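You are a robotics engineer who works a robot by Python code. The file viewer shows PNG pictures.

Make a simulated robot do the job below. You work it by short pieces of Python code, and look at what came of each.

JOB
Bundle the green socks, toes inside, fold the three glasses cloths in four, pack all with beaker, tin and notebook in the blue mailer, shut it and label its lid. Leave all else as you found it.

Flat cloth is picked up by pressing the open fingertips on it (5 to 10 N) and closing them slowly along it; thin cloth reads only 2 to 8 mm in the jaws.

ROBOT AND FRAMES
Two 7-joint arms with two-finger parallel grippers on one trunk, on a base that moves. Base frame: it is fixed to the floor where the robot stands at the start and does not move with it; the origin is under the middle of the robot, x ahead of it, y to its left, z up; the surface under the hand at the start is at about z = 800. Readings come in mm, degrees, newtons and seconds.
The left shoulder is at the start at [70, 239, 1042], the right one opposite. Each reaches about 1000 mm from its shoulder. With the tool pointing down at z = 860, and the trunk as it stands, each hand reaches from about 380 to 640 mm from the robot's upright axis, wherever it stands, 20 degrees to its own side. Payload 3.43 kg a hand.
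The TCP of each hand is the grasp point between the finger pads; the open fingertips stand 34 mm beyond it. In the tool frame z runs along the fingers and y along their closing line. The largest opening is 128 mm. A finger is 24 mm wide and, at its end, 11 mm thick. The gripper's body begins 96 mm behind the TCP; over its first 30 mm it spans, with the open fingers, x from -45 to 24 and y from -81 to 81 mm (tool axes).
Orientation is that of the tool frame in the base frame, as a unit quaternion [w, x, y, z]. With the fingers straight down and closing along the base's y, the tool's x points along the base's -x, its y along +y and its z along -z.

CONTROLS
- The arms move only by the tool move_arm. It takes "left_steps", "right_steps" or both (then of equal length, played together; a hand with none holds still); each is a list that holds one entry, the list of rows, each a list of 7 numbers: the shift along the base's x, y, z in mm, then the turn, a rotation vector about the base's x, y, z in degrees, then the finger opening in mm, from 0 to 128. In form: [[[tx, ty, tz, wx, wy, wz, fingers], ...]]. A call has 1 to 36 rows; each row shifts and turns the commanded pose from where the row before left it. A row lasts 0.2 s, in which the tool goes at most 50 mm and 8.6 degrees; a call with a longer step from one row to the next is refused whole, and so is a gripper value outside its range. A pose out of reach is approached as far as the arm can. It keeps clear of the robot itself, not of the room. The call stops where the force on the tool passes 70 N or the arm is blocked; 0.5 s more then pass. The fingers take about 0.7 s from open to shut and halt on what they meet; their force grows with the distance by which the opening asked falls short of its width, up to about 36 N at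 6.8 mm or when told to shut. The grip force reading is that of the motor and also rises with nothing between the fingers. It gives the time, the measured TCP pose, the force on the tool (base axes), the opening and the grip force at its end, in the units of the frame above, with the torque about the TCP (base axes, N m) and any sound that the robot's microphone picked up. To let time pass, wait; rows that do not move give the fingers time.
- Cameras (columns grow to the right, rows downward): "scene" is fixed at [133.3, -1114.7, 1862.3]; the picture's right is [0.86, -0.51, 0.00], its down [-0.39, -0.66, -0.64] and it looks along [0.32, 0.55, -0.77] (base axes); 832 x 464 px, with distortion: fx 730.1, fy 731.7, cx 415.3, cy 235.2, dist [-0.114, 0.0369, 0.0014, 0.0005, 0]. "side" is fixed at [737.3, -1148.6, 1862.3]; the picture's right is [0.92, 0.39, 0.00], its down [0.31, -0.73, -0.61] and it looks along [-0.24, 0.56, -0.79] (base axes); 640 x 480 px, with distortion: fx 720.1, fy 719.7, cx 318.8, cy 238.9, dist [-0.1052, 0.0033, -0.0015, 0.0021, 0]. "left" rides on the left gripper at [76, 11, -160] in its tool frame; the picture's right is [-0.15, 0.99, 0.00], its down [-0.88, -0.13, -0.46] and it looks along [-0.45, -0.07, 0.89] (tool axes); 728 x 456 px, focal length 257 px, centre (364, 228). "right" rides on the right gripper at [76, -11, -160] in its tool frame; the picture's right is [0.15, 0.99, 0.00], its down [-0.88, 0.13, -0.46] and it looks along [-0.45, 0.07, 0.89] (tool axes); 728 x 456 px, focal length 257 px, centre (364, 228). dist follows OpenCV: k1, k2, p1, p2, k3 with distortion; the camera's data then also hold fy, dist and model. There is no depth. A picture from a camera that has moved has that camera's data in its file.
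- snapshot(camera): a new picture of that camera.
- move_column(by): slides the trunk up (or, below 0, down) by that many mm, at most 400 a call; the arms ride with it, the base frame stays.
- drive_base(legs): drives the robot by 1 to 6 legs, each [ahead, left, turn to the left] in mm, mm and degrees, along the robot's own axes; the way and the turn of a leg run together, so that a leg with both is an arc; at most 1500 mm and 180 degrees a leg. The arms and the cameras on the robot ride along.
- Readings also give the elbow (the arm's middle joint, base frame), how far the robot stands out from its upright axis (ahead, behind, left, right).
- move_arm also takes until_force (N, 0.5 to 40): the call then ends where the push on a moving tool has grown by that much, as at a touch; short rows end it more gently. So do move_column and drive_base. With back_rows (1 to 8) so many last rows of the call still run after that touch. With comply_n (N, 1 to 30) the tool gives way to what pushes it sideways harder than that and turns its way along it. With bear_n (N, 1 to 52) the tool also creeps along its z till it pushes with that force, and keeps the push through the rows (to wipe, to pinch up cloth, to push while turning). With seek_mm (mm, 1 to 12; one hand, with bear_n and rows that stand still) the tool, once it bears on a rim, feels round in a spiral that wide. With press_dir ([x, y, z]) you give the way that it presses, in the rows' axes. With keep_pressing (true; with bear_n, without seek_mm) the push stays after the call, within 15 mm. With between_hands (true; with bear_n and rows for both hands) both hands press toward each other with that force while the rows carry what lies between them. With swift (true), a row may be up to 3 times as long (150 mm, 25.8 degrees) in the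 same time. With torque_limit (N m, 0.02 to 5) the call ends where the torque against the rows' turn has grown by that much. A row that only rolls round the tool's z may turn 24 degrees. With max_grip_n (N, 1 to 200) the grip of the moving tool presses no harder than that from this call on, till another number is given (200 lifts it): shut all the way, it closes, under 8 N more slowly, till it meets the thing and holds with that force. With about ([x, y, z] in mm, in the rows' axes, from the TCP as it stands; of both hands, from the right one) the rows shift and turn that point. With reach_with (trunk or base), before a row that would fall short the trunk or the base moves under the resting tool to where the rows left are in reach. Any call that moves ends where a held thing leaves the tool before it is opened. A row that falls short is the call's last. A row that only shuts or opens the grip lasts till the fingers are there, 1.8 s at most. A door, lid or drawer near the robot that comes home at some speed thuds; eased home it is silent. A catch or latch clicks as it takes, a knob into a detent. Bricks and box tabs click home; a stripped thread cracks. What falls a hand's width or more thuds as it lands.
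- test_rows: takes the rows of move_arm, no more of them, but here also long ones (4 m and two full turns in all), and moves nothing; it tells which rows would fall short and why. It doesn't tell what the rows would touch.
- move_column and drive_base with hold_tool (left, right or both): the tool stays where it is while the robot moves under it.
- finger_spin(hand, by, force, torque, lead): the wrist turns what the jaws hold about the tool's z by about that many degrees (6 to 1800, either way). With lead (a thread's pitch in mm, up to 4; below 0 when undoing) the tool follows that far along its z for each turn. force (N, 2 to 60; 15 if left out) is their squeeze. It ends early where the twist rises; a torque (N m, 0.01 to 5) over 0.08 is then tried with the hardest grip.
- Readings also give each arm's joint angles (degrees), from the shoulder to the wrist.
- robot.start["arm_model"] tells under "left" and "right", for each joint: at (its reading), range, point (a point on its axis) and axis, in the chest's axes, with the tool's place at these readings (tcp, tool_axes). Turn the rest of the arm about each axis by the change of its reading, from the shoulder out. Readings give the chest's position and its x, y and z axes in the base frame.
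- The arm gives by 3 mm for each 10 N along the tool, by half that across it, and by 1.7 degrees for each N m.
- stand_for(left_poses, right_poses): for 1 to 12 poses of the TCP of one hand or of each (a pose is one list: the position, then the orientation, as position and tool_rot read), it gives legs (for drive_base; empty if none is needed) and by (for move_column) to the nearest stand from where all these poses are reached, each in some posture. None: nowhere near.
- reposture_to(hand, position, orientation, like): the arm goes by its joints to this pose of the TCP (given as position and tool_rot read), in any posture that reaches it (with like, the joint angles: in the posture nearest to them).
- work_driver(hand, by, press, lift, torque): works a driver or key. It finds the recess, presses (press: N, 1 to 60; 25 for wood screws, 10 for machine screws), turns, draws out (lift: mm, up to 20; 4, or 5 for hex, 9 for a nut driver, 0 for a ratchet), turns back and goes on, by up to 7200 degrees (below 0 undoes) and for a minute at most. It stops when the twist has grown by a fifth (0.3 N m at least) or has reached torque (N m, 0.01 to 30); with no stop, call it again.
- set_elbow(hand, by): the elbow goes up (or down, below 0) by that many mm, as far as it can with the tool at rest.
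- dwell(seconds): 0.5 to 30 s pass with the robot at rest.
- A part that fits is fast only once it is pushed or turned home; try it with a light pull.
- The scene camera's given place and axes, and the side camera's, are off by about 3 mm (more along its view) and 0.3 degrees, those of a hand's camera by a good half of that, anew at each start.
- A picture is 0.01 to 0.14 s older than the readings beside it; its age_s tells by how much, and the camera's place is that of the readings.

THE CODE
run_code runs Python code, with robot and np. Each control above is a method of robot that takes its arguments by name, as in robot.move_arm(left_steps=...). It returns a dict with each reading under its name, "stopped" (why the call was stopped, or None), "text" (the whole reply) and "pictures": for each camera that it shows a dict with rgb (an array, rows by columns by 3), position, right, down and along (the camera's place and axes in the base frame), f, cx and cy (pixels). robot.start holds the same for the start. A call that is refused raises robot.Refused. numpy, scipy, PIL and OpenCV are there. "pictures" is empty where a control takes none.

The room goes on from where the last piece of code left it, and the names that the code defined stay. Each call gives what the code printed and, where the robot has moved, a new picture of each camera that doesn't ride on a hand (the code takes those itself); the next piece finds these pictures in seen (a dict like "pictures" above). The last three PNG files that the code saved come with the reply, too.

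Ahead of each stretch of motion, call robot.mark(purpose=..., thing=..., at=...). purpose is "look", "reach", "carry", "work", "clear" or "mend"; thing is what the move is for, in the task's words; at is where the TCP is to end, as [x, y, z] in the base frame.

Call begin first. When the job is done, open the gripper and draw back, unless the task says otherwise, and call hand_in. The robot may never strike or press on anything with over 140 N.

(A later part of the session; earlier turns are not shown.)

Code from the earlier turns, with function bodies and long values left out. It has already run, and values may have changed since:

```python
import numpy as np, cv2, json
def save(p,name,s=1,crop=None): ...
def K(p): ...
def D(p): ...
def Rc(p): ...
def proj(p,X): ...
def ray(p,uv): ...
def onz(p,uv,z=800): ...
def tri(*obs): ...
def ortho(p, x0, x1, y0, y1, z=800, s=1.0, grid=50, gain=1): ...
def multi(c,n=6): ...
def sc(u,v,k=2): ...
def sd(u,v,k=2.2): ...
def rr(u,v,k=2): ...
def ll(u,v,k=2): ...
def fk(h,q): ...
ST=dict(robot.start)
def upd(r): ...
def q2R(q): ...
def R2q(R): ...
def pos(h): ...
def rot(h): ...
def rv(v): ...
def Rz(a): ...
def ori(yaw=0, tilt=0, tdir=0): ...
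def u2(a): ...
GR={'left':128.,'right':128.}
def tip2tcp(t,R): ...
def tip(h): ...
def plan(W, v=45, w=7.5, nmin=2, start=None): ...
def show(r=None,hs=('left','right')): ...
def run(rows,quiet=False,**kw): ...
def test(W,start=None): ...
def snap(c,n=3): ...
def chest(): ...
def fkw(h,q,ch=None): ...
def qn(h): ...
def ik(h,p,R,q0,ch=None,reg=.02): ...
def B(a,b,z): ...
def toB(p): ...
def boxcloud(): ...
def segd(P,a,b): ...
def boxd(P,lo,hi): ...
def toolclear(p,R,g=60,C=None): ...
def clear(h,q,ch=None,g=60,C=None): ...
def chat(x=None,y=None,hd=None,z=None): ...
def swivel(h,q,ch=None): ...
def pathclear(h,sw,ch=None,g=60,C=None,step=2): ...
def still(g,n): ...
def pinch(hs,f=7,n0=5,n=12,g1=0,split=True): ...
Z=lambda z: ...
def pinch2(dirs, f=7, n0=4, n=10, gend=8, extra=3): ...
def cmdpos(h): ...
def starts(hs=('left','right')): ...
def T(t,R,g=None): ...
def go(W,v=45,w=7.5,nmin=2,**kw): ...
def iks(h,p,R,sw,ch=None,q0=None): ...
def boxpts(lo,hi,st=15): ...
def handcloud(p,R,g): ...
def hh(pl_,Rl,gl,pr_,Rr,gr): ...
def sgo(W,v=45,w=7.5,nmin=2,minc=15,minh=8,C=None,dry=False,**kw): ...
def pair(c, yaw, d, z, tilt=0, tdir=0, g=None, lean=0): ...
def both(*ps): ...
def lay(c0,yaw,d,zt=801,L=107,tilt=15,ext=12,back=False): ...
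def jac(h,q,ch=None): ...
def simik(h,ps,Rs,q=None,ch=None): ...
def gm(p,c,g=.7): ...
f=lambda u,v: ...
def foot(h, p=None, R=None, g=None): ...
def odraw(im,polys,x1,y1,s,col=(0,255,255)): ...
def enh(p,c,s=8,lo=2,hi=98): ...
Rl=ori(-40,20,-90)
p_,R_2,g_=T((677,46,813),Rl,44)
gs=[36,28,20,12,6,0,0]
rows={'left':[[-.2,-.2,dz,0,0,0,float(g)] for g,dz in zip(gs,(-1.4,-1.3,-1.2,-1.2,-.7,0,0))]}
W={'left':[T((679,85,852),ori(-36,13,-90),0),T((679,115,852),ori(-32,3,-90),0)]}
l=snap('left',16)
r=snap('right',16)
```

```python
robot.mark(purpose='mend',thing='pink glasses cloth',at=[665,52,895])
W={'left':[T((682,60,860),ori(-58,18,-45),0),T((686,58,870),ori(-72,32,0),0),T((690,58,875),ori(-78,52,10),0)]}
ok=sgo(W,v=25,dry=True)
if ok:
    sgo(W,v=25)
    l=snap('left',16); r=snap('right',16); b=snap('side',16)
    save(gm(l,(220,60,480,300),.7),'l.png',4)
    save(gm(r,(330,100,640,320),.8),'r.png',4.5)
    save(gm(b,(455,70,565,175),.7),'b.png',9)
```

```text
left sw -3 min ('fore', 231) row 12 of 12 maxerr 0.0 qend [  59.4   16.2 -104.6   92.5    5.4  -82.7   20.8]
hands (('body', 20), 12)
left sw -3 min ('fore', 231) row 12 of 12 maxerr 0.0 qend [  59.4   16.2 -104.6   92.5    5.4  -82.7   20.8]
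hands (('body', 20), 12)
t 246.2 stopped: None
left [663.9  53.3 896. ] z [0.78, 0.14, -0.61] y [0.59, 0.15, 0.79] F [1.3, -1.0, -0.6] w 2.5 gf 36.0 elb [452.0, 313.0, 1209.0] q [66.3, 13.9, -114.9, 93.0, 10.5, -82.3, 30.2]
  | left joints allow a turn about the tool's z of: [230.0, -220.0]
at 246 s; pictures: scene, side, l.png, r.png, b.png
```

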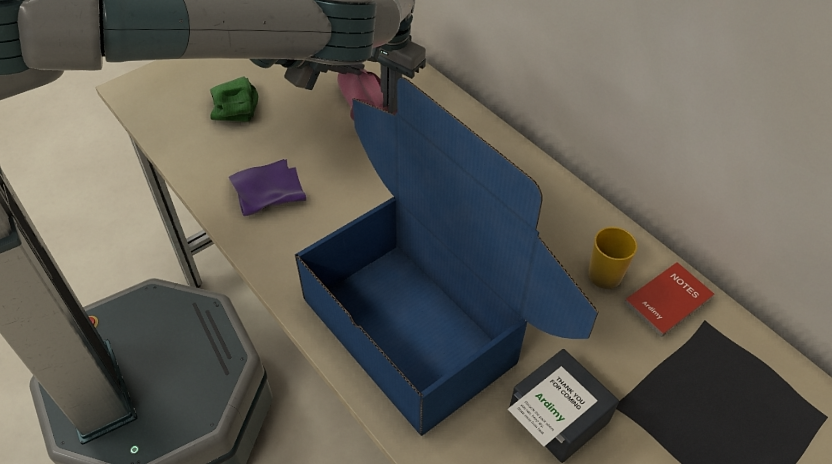

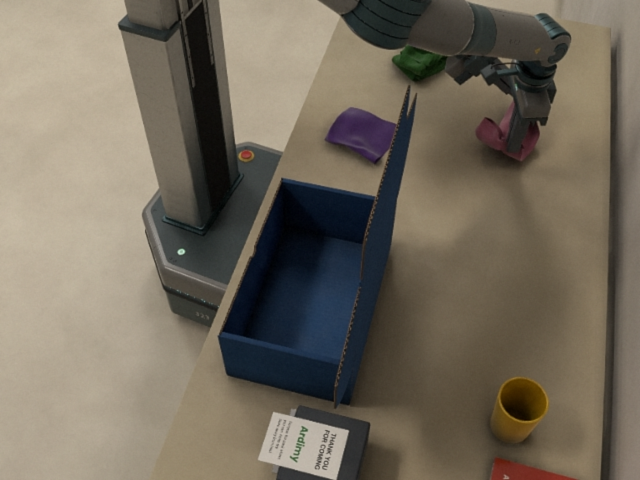

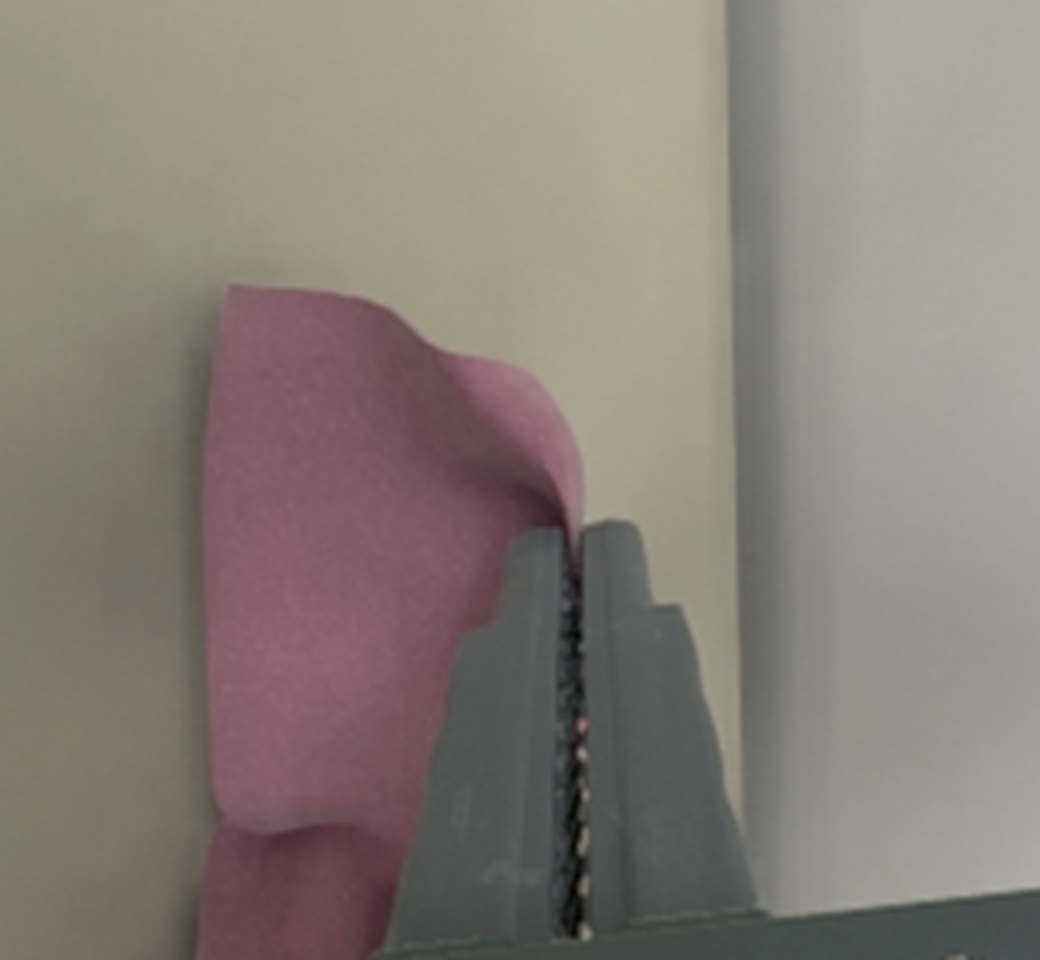

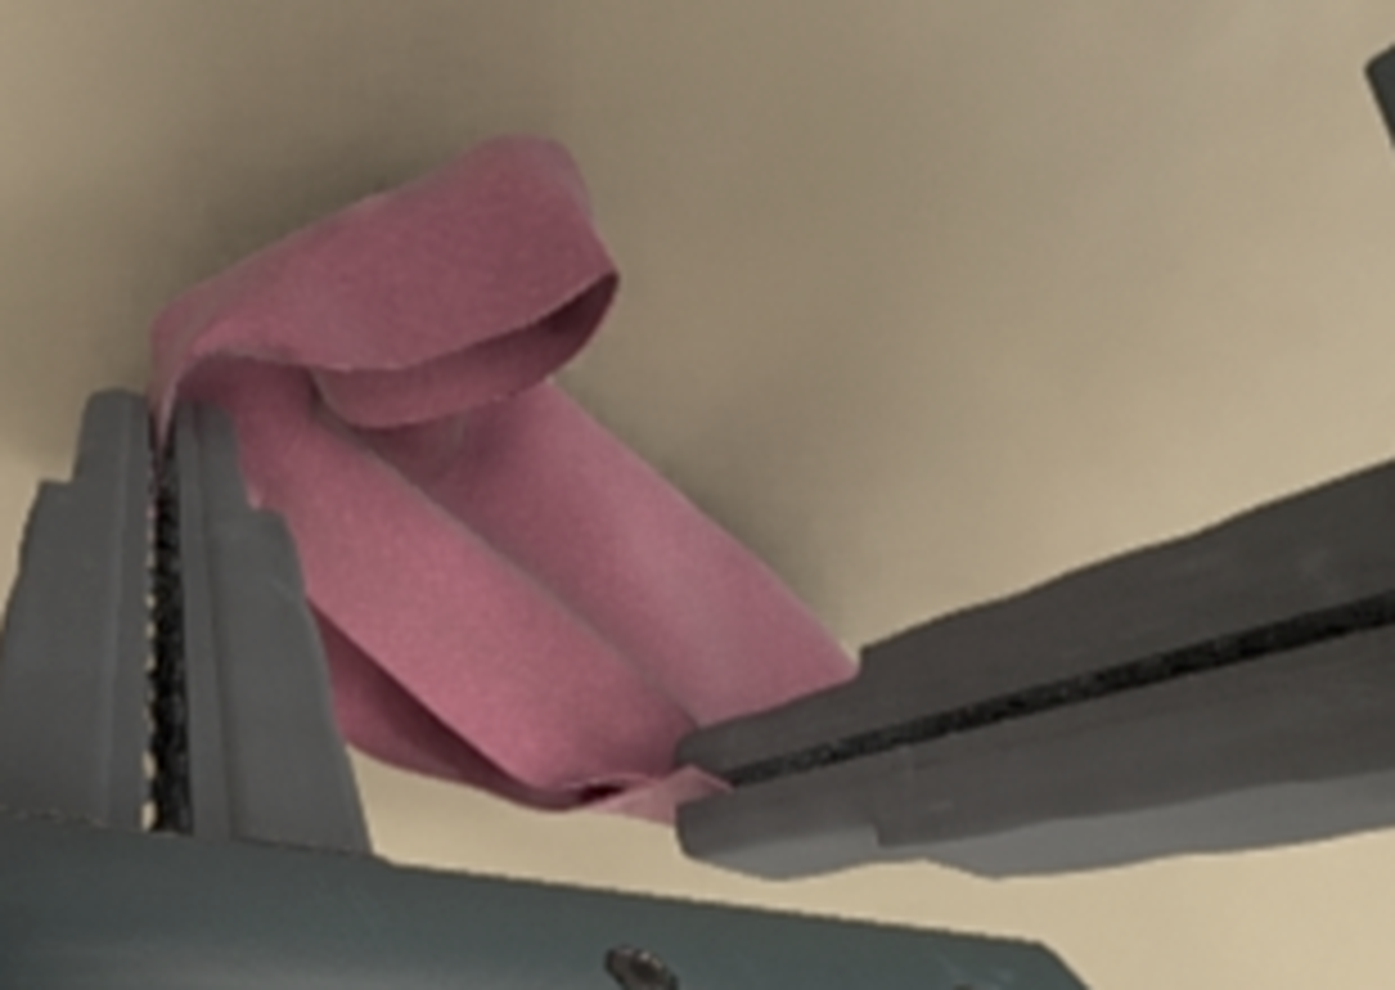

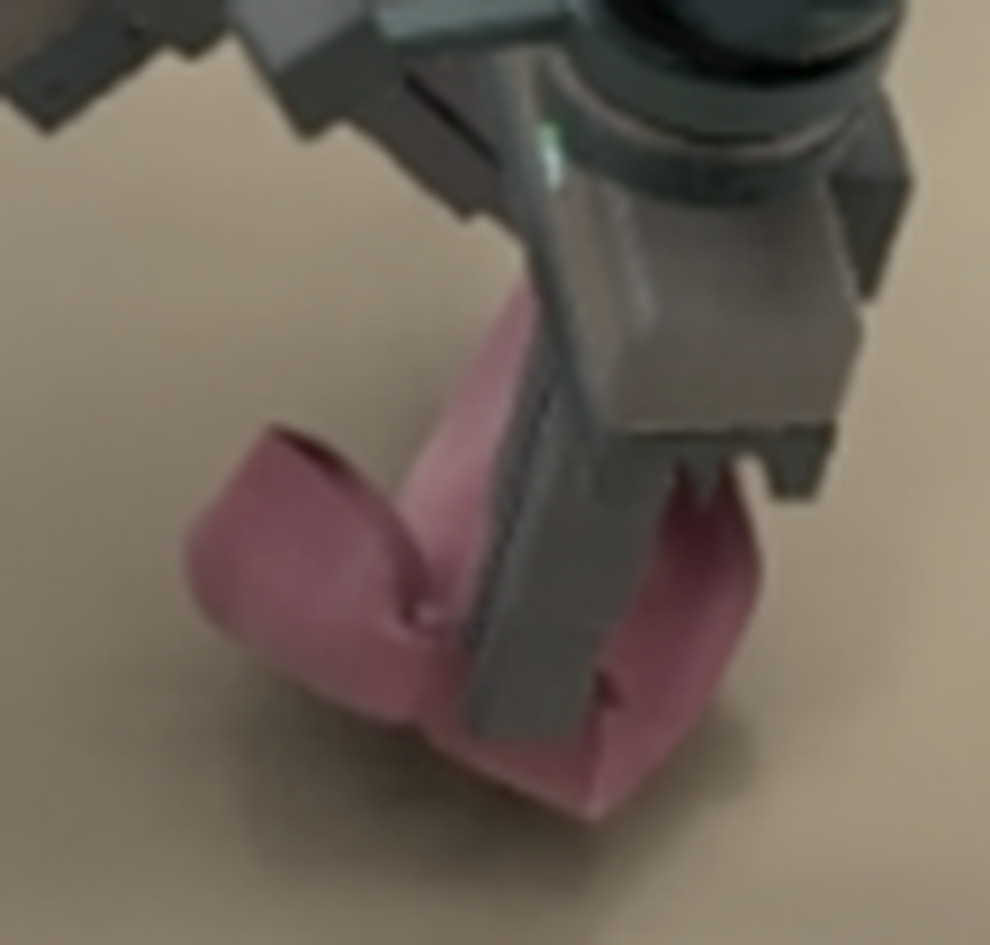

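```python
W={'left':[T((672,100,885),ori(-82,48,-5),50),T((640,175,895),ori(-88,38,-50),90),T((625,190,885),ori(-90,48,-90),100)],
   'right':[T((688,-65,915),ori(45,2,98),0),T((655,-20,1020),ori(85),0),T((620,20,1085),ori(115),0)]}
GRs=dict(GR)
print(sgo(W,v=40,dry=True))
```

```text
left sw 8 min ('fore', 229) row 0 of 14 maxerr 0.0 qend [ 59.9  44.7 -90.6  72.5 131.2 -49.5 -91.7]
right sw 13 min ('fore', 35) row 0 of 14 maxerr 0.0 qend [  95.1   11.1 -103.3   86.4   95.9  -78.   -40.9]
hands (('body', 20), 0)
True
at 246 s; pictures: scene, side
```

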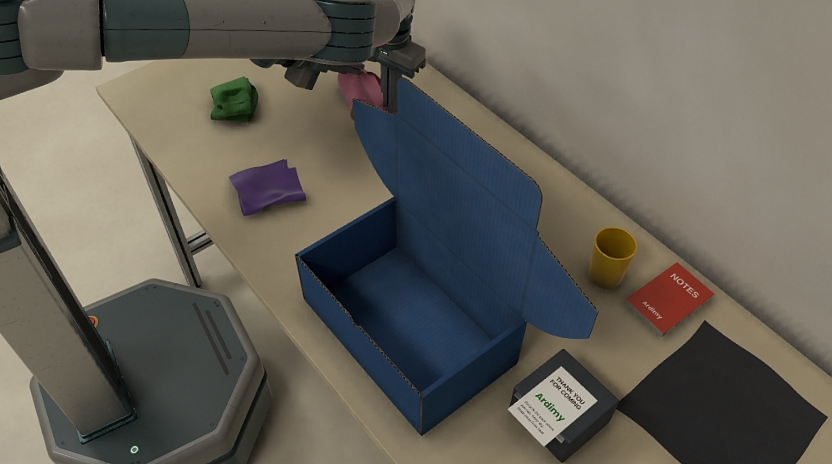

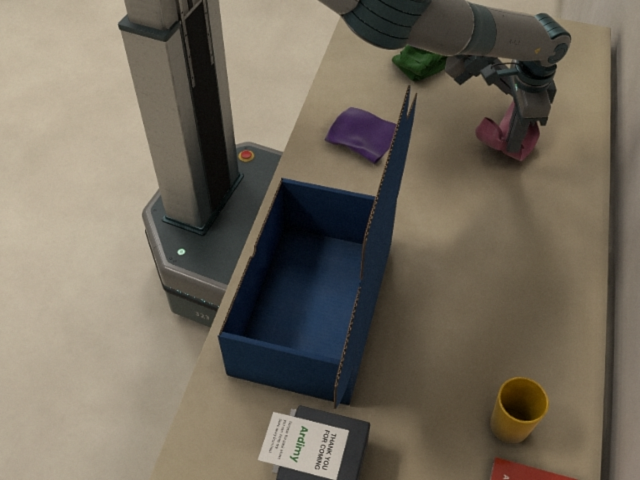

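```python
robot.mark(purpose='mend',thing='pink glasses cloth',at=[620,20,1119])
rows=plan(W,40,7.5,2,{'left':(pos('left'),rot('left'),30),'right':(pos('right'),rot('right'),0)})
rows['left']=[[0,0,0,0,0,0,16.],[0,0,0,0,0,0,30.],[0,0,0,0,0,0,30.]]+rows['left']
rows['right']=still(0,3)+rows['right']
r=run(rows)
l=snap('left',16); r=snap('right',16); b=snap('side',16);a=snap('scene',16)
save(gm(l,(180,100,560,340),.7),'l.png',3.5)
save(gm(a,(280,0,440,140),.7),'a.png',7)
save(gm(b,(430,0,565,150),.7),'b.png',7)
```

```text
t 251.3 stopped: None
left [624.6 215.5 907.6] z [0.0, -0.74, -0.67] y [1.0, 0.0, 0.0] F [0.3, -2.1, -2.3] w 100.6 gf 0.1 elb [426.0, 474.0, 1334.0] q [84.9, 35.8, -141.8, 73.7, 8.2, 39.0, 52.6]
right [ 619.6   20.  1119. ] z [-0.0, 0.0, -1.0] y [-0.91, -0.42, 0.0] F [0.7, 0.4, -0.8] w 2.5 gf 35.9 elb [495.0, -292.0, 1421.0] q [94.9, 11.3, -102.5, 87.1, 95.4, -78.7, -40.2]
  | left joints allow a turn about the tool's z of: [260.0, -120.0]
  | right joints allow a turn about the tool's z of: [230.0, -130.0]
at 253 s; pictures: scene, side, l.png, a.png, b.png
```

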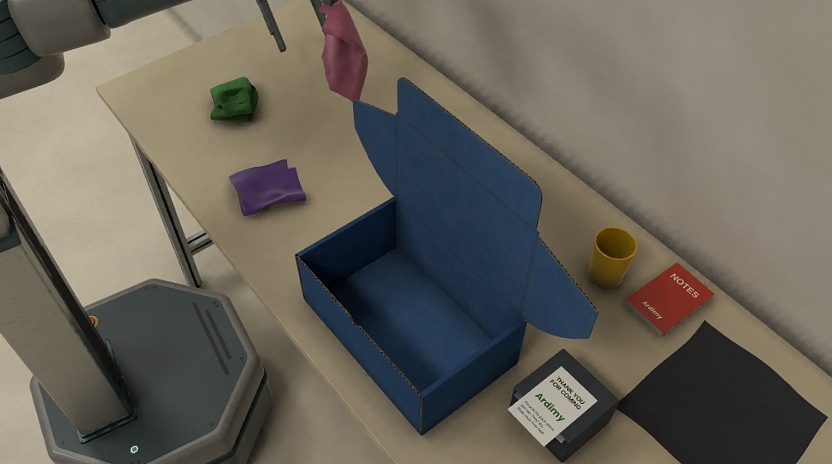

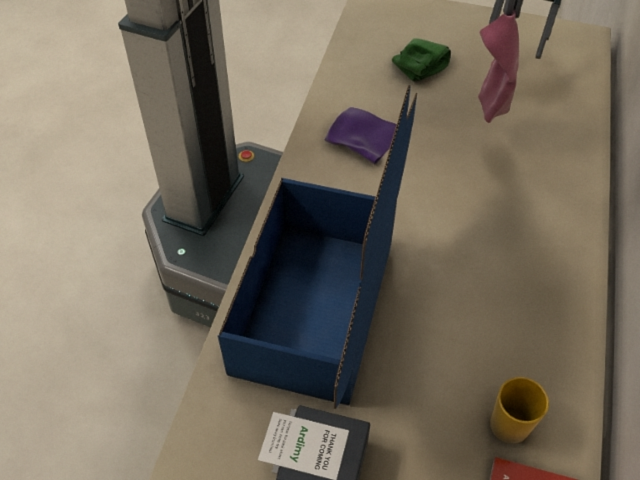

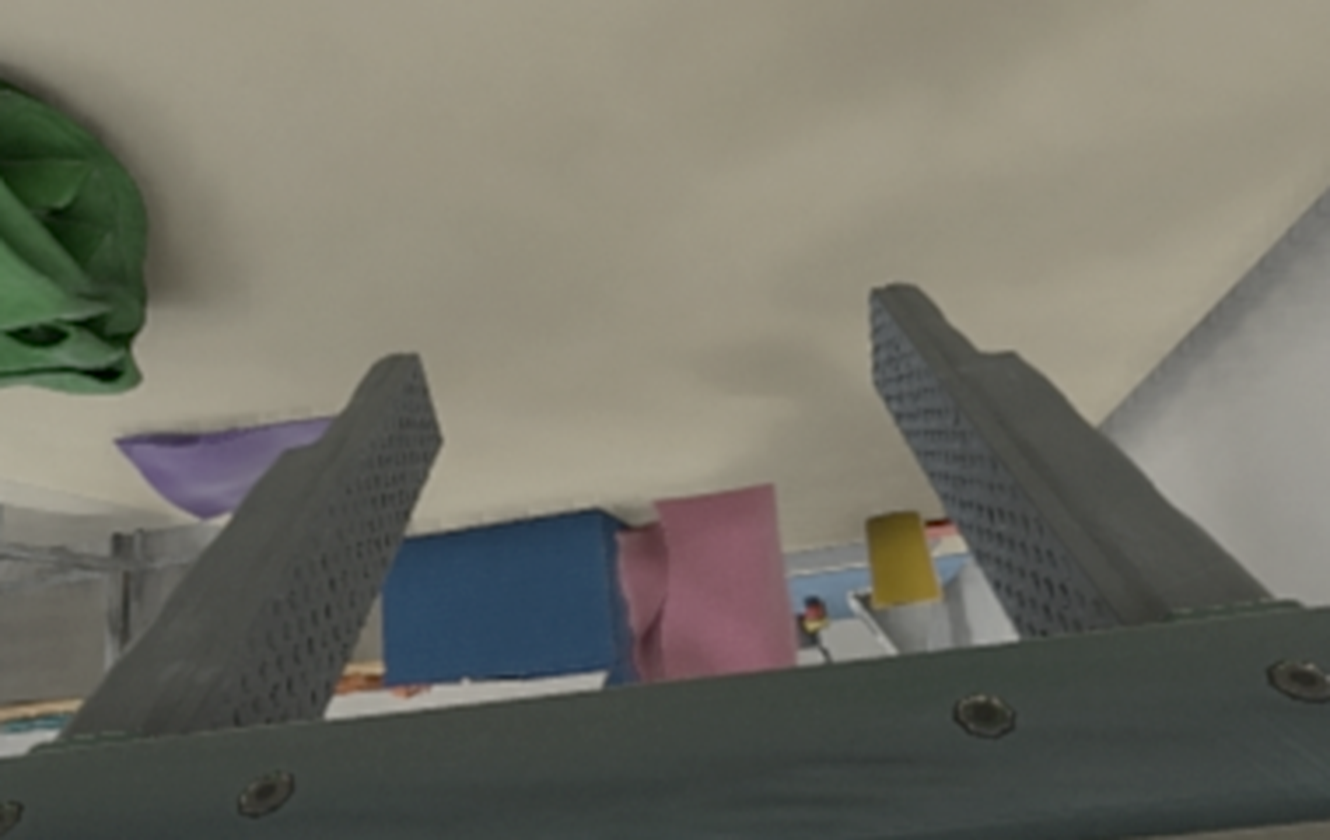

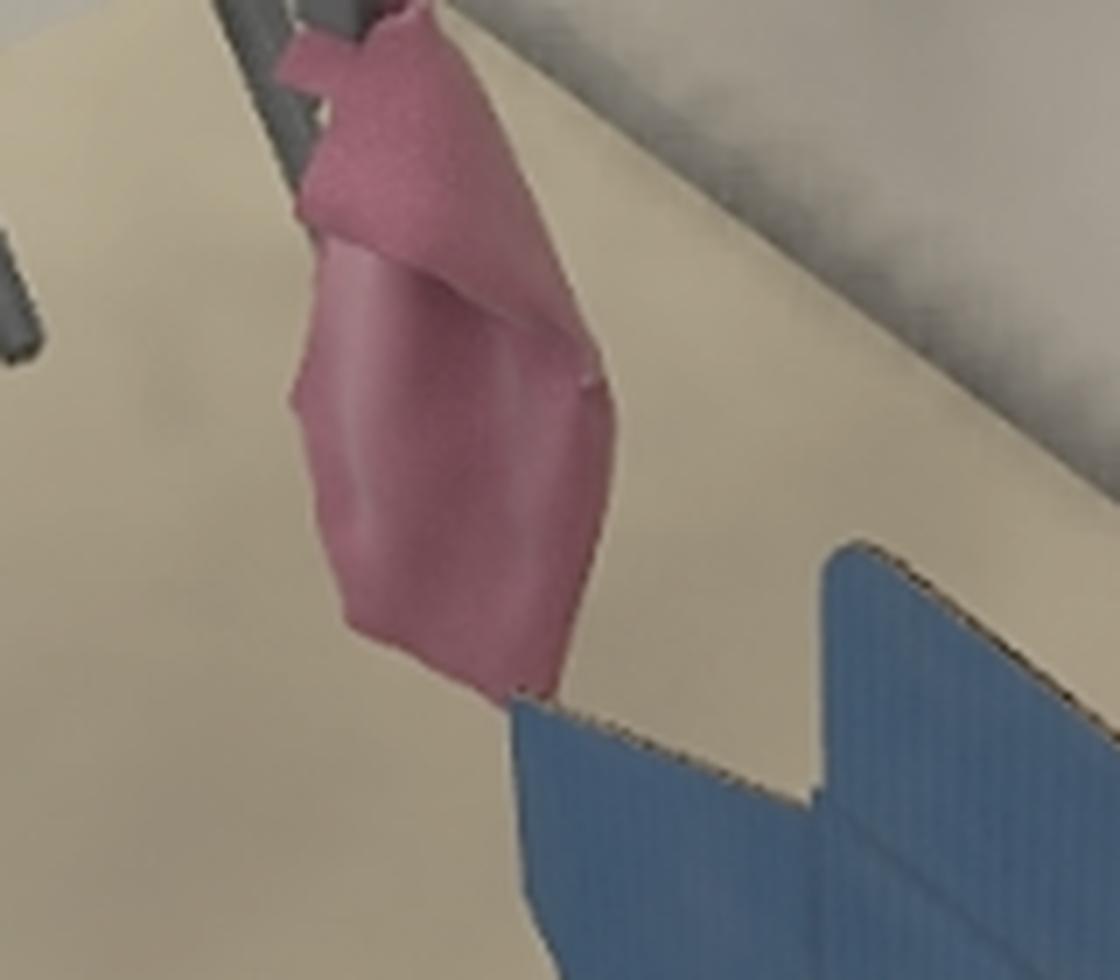

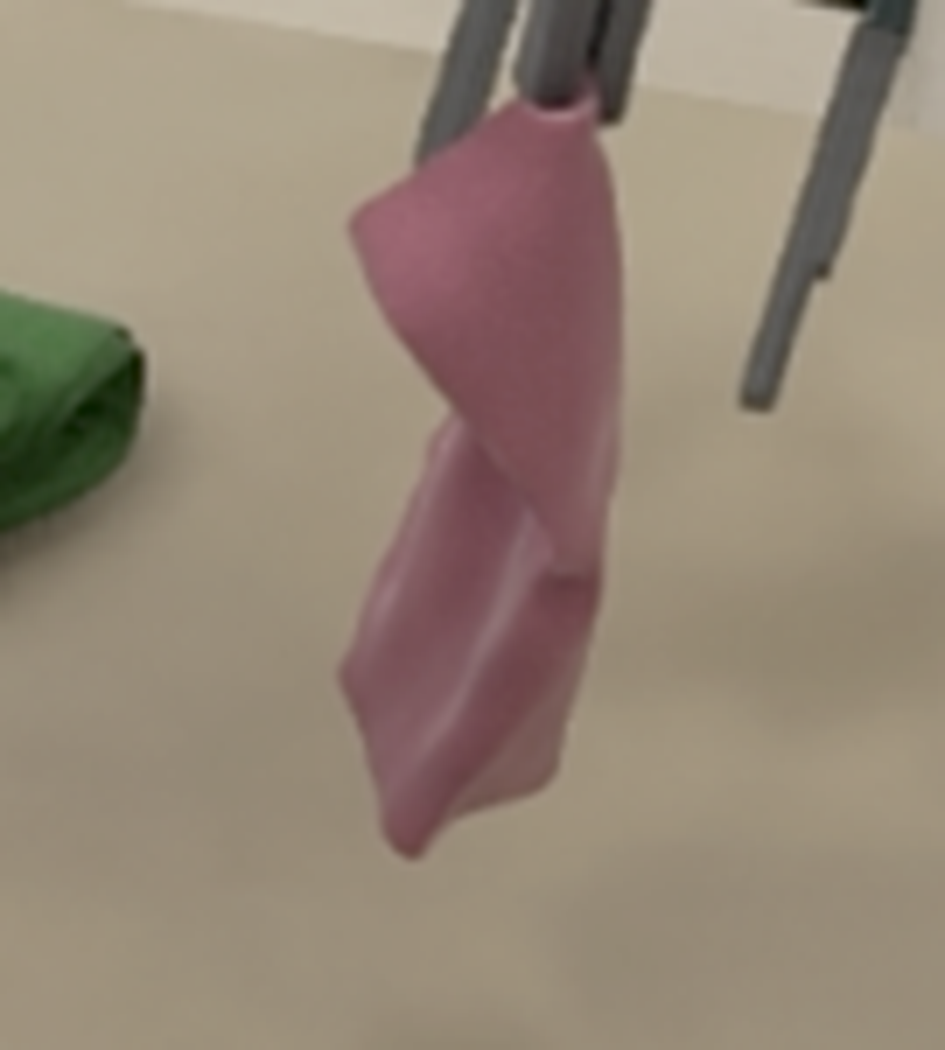

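```python
l=snap('left',30); r=snap('right',20)
save(gm(l,(340,225,420,305),.8),'l.png',12)
save(gm(r,(240,60,520,300),.8),'r.png',4.5)
def bc(u,v): return (430+u/7,v/7)
def ac(u,v): return (280+u/7,v/7)
def lc(u,v): return (180+u/3.5,100+v/3.5)
for nm,uv in (('c1',(657,503)),('c2',(772,487)),('c3',(620,535))):
    for nb,ub in (('b1',(340,678)),('b2',(412,858)),('b3',(555,780))):
        print(nm,nb,[np.round(x,1) for x in tri((l,np.array(lc(*uv))),(b,np.array(bc(*ub))))])
print('M2',tri((a,np.array(ac(297,210))),(b,np.array(bc(350,222)))))
print('cc',tri((a,np.array(ac(600,375))),(b,np.array(bc(580,578)))))
print('b1',tri((a,np.array(ac(347,622))),(b,np.array(bc(340,678)))),tri((a,np.array(ac(290,400))),(b,np.array(bc(340,678)))))
```

```text
c1 b1 [array([606. ,  14.6, 883.3]), array([6.2, 4.5])]
c1 b2 [array([623.3, -33.6, 870.5]), array([6.7, 5.5])]
c1 b3 [array([639.9,   9.1, 878. ]), array([17. , 12.5])]
c2 b1 [array([630.1,  17.1, 883.8]), array([23. , 16.4])]
c2 b2 [array([650.8, -35.6, 871.4]), array([9.9, 8.3])]
c2 b3 [array([664.8,   3.7, 879. ]), array([0.3, 0.2])]
c3 b1 [array([597.6,   6.5, 891.9]), array([0.3, 0.2])]
c3 b2 [array([613.8, -40.6, 880.1]), array([12.9, 10.9])]
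c3 b3 [array([631.3,   4. , 886.5]), array([23.1, 17.2])]
M2 (array([ 577.2,  -13.5, 1059.4]), [0.4, 0.4])
cc (array([659.7, -26.2, 979.1]), [1.6, 1.7])
b1 (array([595.8,  27.1, 878.8]), [1.6, 1.6]) (array([595.6,  23. , 925.6]), [18.2, 18.5])
at 253 s; pictures: l.png, r.png
```

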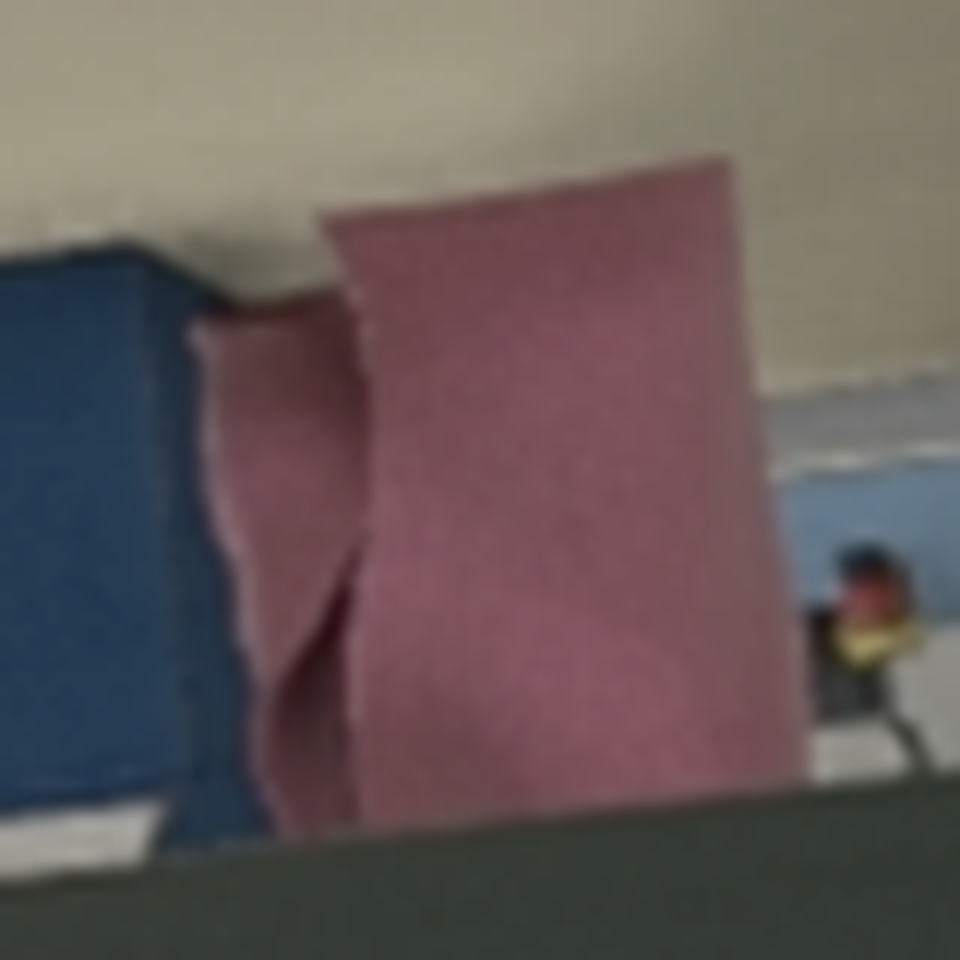

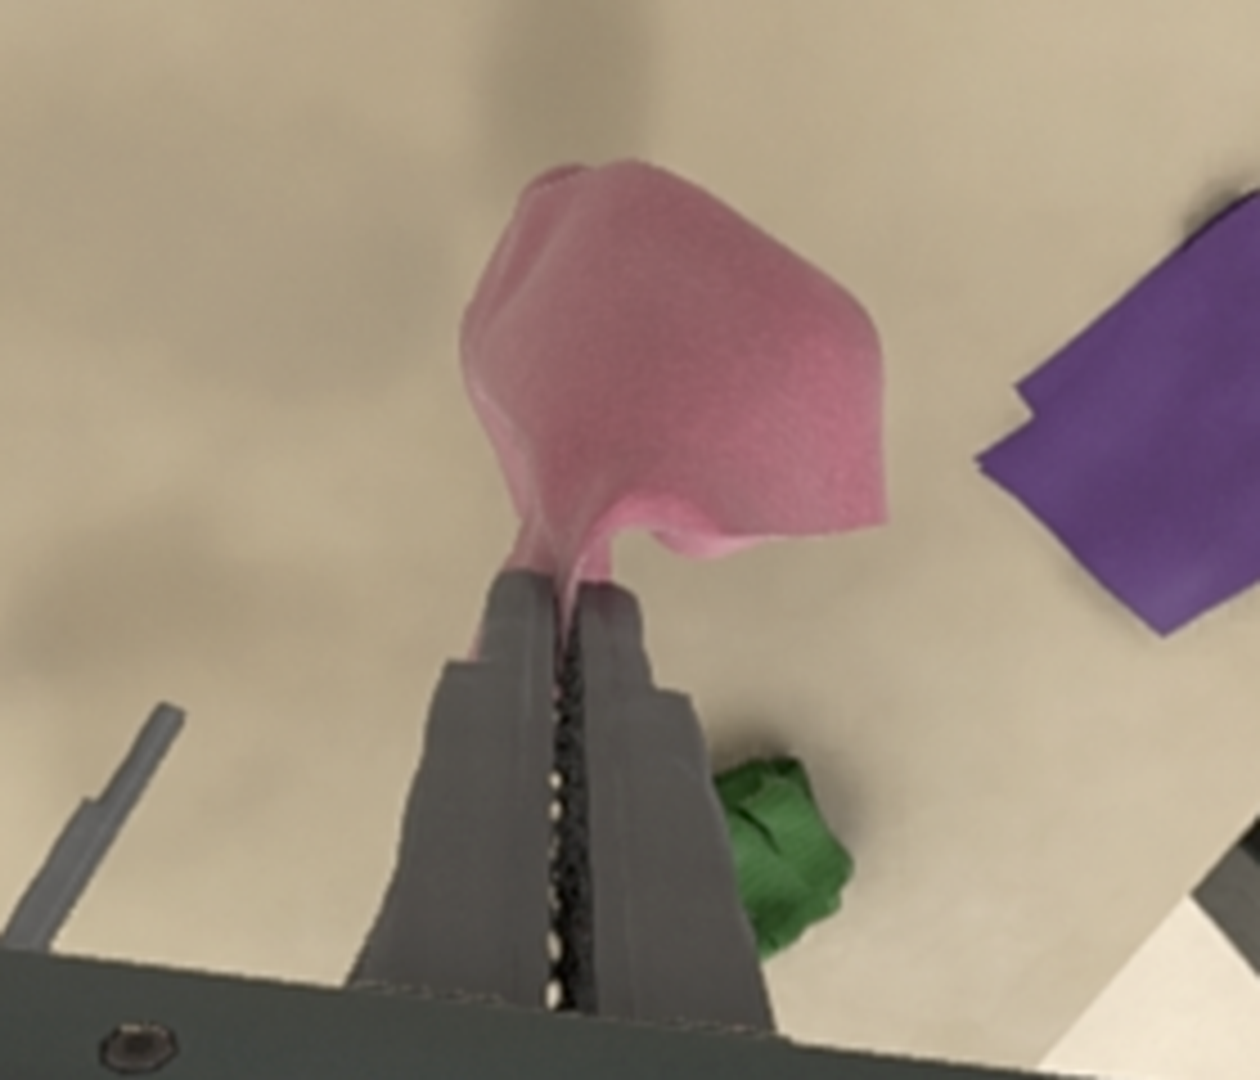

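```python
l1=l
robot.mark(purpose='mend',thing='pink glasses cloth',at=[580,140,955])
Rl=ori(-75,60,-75)
rows=plan({'left':[T((590,115,940),Rl,100)]},30,7,2,starts())
p,Rs=plan.poses['left'];qs=simik('left',p,Rs);print(np.round(qs[-1]),[hh(p[k],Rs[k],100,pos('right'),rot('right'),0) for k in (0,len(p)//2,-1)])
print(robot.test_rows(left_steps=[rows['left']])['text'])
r=run(rows)
l=snap('left',30)
save(gm(l,(300,170,440,310),.75)[::-1,::-1],'l.png',7)
```

```text
[  78.   47. -124.   97.   18.   17.   45.] [('fing', 231), ('fing', 187), ('fing', 159)]
every row is in reach
t 254.4 stopped: None
left [582.3 142.5 956.4] z [0.23, -0.83, -0.5] y [0.97, 0.26, 0.0] F [0.6, -2.0, -1.1] w 100.6 gf 0.1 elb [364.0, 539.0, 1298.0] q [75.3, 48.0, -120.5, 96.9, 9.2, 16.0, 52.4]
  | left joints allow a turn about the tool's z of: [290.0, -160.0]
at 255 s; pictures: scene, side, l.png
```

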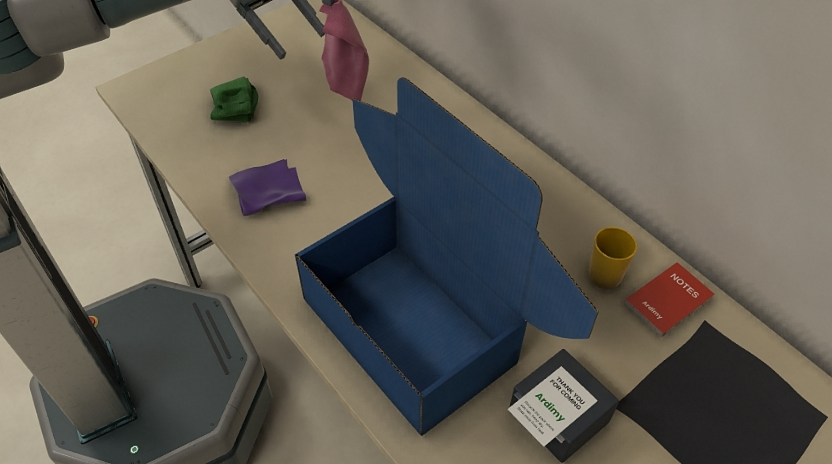

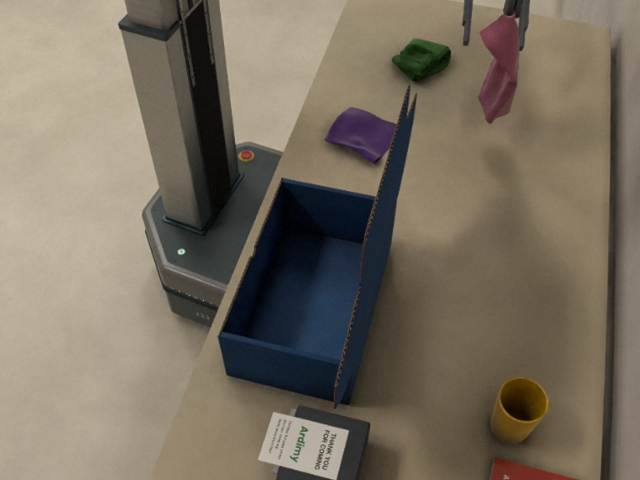

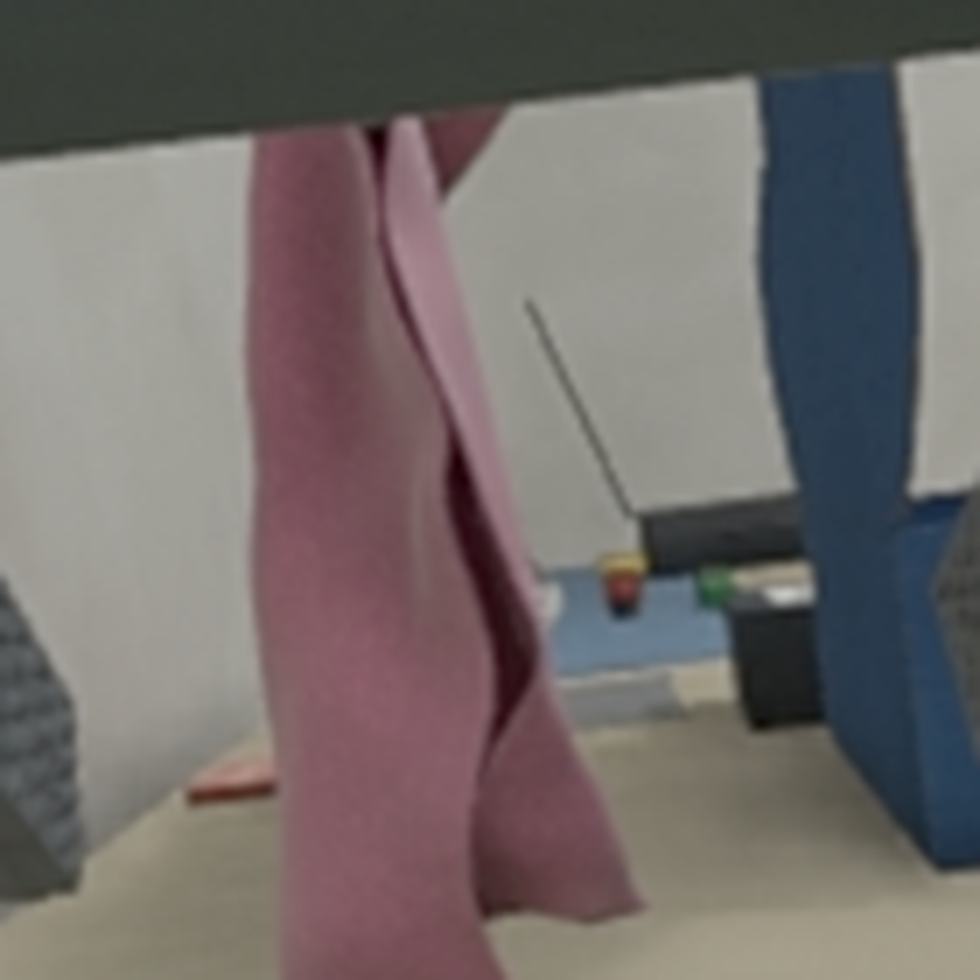

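```python
l2=l
def up(p,c,s=7,g=.75):
    im=gm(p,c,g)[::-1,::-1];return cv2.resize(im.astype(np.uint8),None,fx=s,fy=s,interpolation=cv2.INTER_LANCZOS4)
def upc(c,u,v,s=7): return np.array([c[2]-(u+.5)/s-.5,c[3]-(v+.5)/s-.5])
c_=(330,140,430,310)
save(np.hstack([up(l1,c_,6),up(l2,c_,6)]),'l.png')
k1=(340,225);f1=lambda u,v:np.array([340+(u+.5)/12-.5,225+(v+.5)/12-.5])
c2=(300,170,440,310)
print('B',tri((l1,f1(192,322)),(l2,upc(c2,647,906))))
print('F',tri((l1,f1(262,700)),(l2,upc(c2,545,660))))
print(l1['position'],l2['position'])
```

```text
B (array([595.7,   9.3, 891. ]), [0.8, 1.0])
F (array([602.2,  39.2, 939.2]), [0.8, 1.0])
[635.9 384.5 957.7] [548.7 315.3 970.7]
at 255 s; pictures: l.png
```

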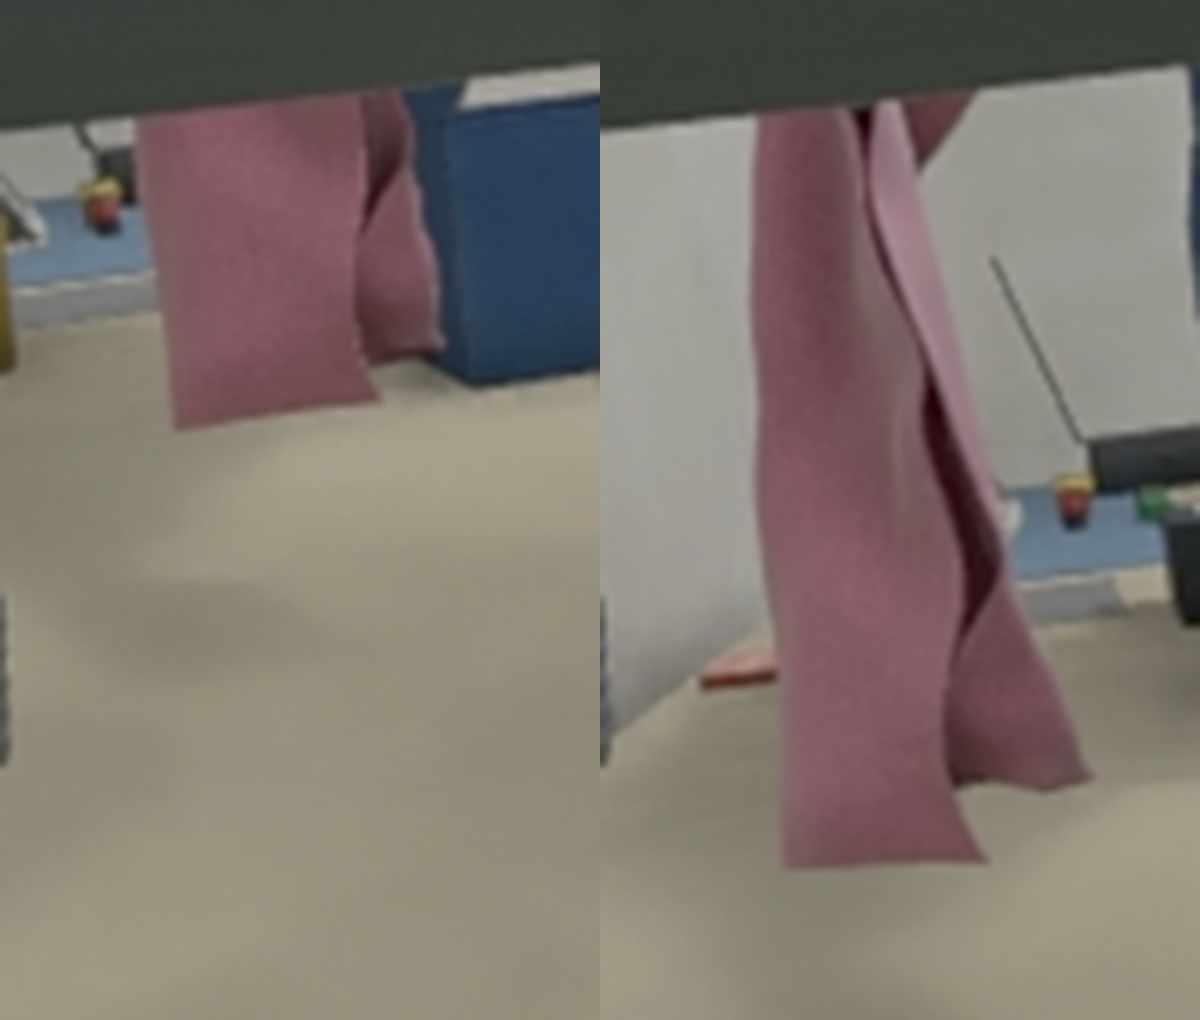

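```python
P1=lambda u,v:upc(c_,u,v,6);P2=lambda u,v:upc(c_,u-600,v,6)
print('Cb',tri((l1,P1(380,402)),(l2,P2(990,861))))
print('c2',tri((l1,P1(176,429)),(l2,P2(784,867))))
def epi(pa,uva,pb,poly):
    # point on the ray of uva whose picture in pb lies on the polyline
    d=ray(pa,uva);ts=np.arange(150,520,.5);X=pa['position']+ts[:,None]*d;uv=proj(pb,X)
    P=np.concatenate([np.linspace(poly[i],poly[i+1],30) for i in range(len(poly)-1)])
    D=np.linalg.norm(uv[:,None]-P[None],axis=2).min(1);k=D.argmin();return np.round(X[k],1),round(float(D[k]),1)
e4=[P2(*x) for x in((990,861),(955,790),(944,720),(950,670),(962,600),(955,540),(935,470),(922,420),(925,370))]
for x in((362,365),(355,300),(358,240),(364,190),(362,140),(360,100)): print('L4 edge',epi(l1,P1(*x),l2,e4))
ef=[P2(*x) for x in((1003,565),(985,610),(968,635),(950,670))]
for x in((400,175),(385,200),(362,232)): print('flap',epi(l1,P1(*x),l2,ef))
e3=[P2(*x) for x in((1003,565),(995,530),(965,460),(935,390),(910,320),(880,240),(868,190))]
for x in((405,130),(400,110),(392,92)): print('L3 edge',epi(l1,P1(*x),l2,e3))
```

```text
Cb (array([614.1,  34.3, 883.8]), [0.1, 0.1])
c2 (array([663.2,  13.1, 879.2]), [0.1, 0.1])
L4 edge (array([617.2,  34.4, 892.9]), 0.1)
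L4 edge (array([617.5,  41.4, 909. ]), 0.1)
L4 edge (array([615.3,  41.5, 922.2]), 0.0)
L4 edge (array([612.5,  38.7, 932.7]), 0.1)
L4 edge (array([611.7,  38.6, 943.4]), 0.1)
L4 edge (array([611.5,  42.9, 952. ]), 0.2)
flap (array([605. ,  47.1, 935.5]), 0.1)
flap (array([608.8,  46.7, 930.6]), 0.0)
flap (array([614.2,  41.8, 923.9]), 0.1)
L3 edge (array([602.5,  43.9, 944.7]), 0.1)
L3 edge (array([603.2,  44.2, 949. ]), 0.2)
L3 edge (array([604.5,  44. , 952.9]), 0.1)
at 255 s; pictures: none, as the robot has not moved
```

```python
robot.mark(purpose='mend',thing='pink glasses cloth',at=[565,62,915])
Rl=ori(-28,62,-28)
tg=np.array([614.5,36,896.])-22*Rl[:,2]
rows=plan({'left':[T(tg,Rl,24)]},30,7,2,starts())
p,Rs=plan.poses['left'];qs=simik('left',p,Rs);print(np.round(qs[-1]),[hh(p[k],Rs[k],100,pos('right'),rot('right'),0) for k in (0,len(p)//2,-1)])
t=robot.test_rows(left_steps=[rows['left']])['text'];print(t)
if 'every row' in t:
    r=run(rows)
    l=snap('left',30)
    c_=(290,130,440,310);save(up(l,c_,6),'l.png')
    print(tip('left'))
```

```text
[ 25.  35. -69. 113. -15. -47.  61.] [('fing', 159), ('fing', 146), ('fing', 129)]
every row is in reach
t 256.9 stopped: None
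left [570.7  59.7 922.4] z [0.78, -0.41, -0.47] y [0.47, 0.88, 0.0] F [2.0, -1.6, -1.8] w 24.6 gf 0.1 elb [230.0, 458.0, 1058.0] q [23.5, 34.6, -66.1, 113.2, -14.4, -46.4, 58.8]
  | left joints allow a turn about the tool's z of: [300.0, -180.0]
[597.3  45.6 906.5]
at 257 s; pictures: scene, side, l.png
```

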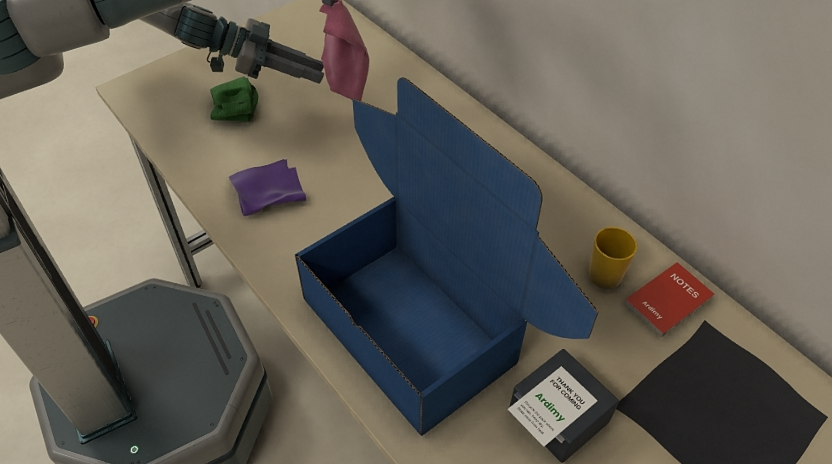

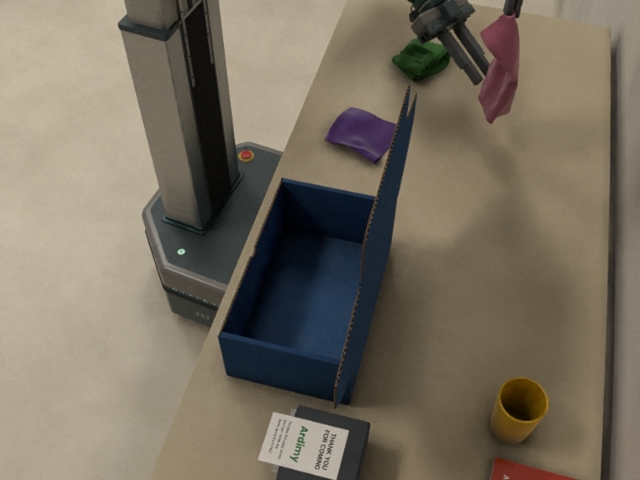

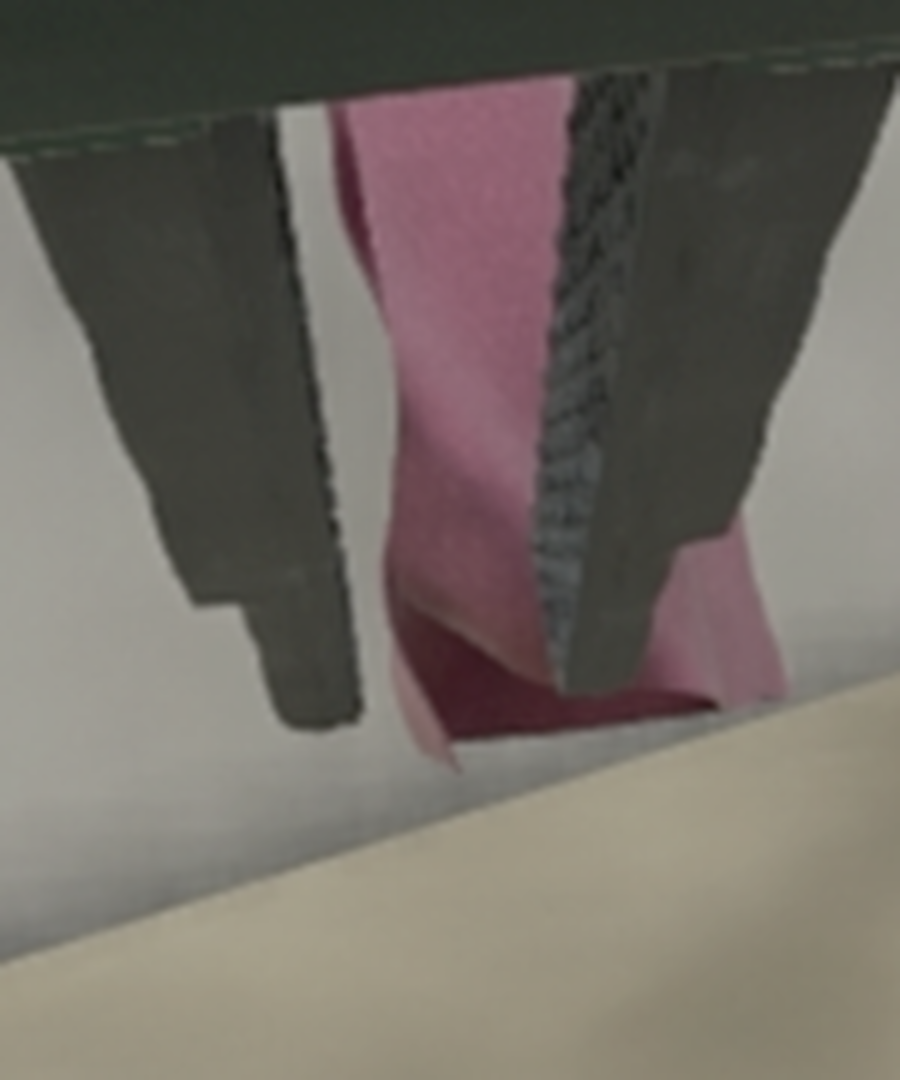

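```python
l3=l;c3_=c_;c_=(330,140,430,310)
Cb,e=tri((l1,P1(380,402)),(l2,P2(990,861)),(l3,upc(c3_,461,772,6)));print(Cb,e)
print('edge',epi(l3,upc(c3_,392,640,6),l2,e4),epi(l3,upc(c3_,415,715,6),l2,e4))
d=ray(l3,upc(c3_,405,602,6));print([np.round(l3['position']+t*d) for t in (215,225,235,245,255)])
Rl=rot('left');print(Rl.T@(Cb-tip('left')))
```

```text
[613.9  37.5 884.6] [0.3, 0.5, 0.2]
edge (array([616.4,  44.8, 905.2]), 0.2) (array([614.2,  43.9, 894.2]), 0.2)
[array([607.,  47., 911.]), array([616.,  42., 910.]), array([625.,  37., 910.]), array([633.,  32., 909.]), array([642.,  27., 908.])]
[10.7  0.6 26.6]
at 257 s; pictures: none, as the robot has not moved
```

```python
robot.mark(purpose='mend',thing='pink glasses cloth',at=[600,49,902])
Rl=ori(-28,62,-28)
go({'left':[T((605,45.5,896),Rl,13),T((626,34.5,885),Rl,13)]},v=12,quiet=True)
r=run({'left':still(0,2)})
l=snap('left',10);im0=up(l,c3_,5)
if ST['left_gripper_width']>.3:
    robot.mark(purpose='mend',thing='pink glasses cloth',at=[615,95,915])
    sgo({'left':[T((645,72,897),ori(-40,60,-40),0)]},v=20)
l=snap('left',20);save(np.hstack([im0,up(l,(240,130,440,310),5)]),'l.png')
b=snap('side',16);a=snap('scene',16)
save(gm(a,(280,0,440,140),.7),'a.png',7)
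save(gm(b,(430,0,565,150),.7),'b.png',7)
```

```text
t 259.4 stopped: None
left [600.4  47.5 900.5] z [0.78, -0.42, -0.47] y [0.47, 0.88, -0.0] F [0.8, -0.5, -1.5] w 0.0 gf 28.2 elb [248.0, 438.0, 1054.0] q [26.0, 31.5, -67.2, 105.8, -14.5, -42.7, 60.2]
  | left_mean force: [1.12, -0.56, -1.53]
  | right_mean force: [0.37, 0.39, -0.65]
  | left joints allow a turn about the tool's z of: [300.0, -170.0]
at 259 s; pictures: scene, side, l.png, a.png, b.png
```

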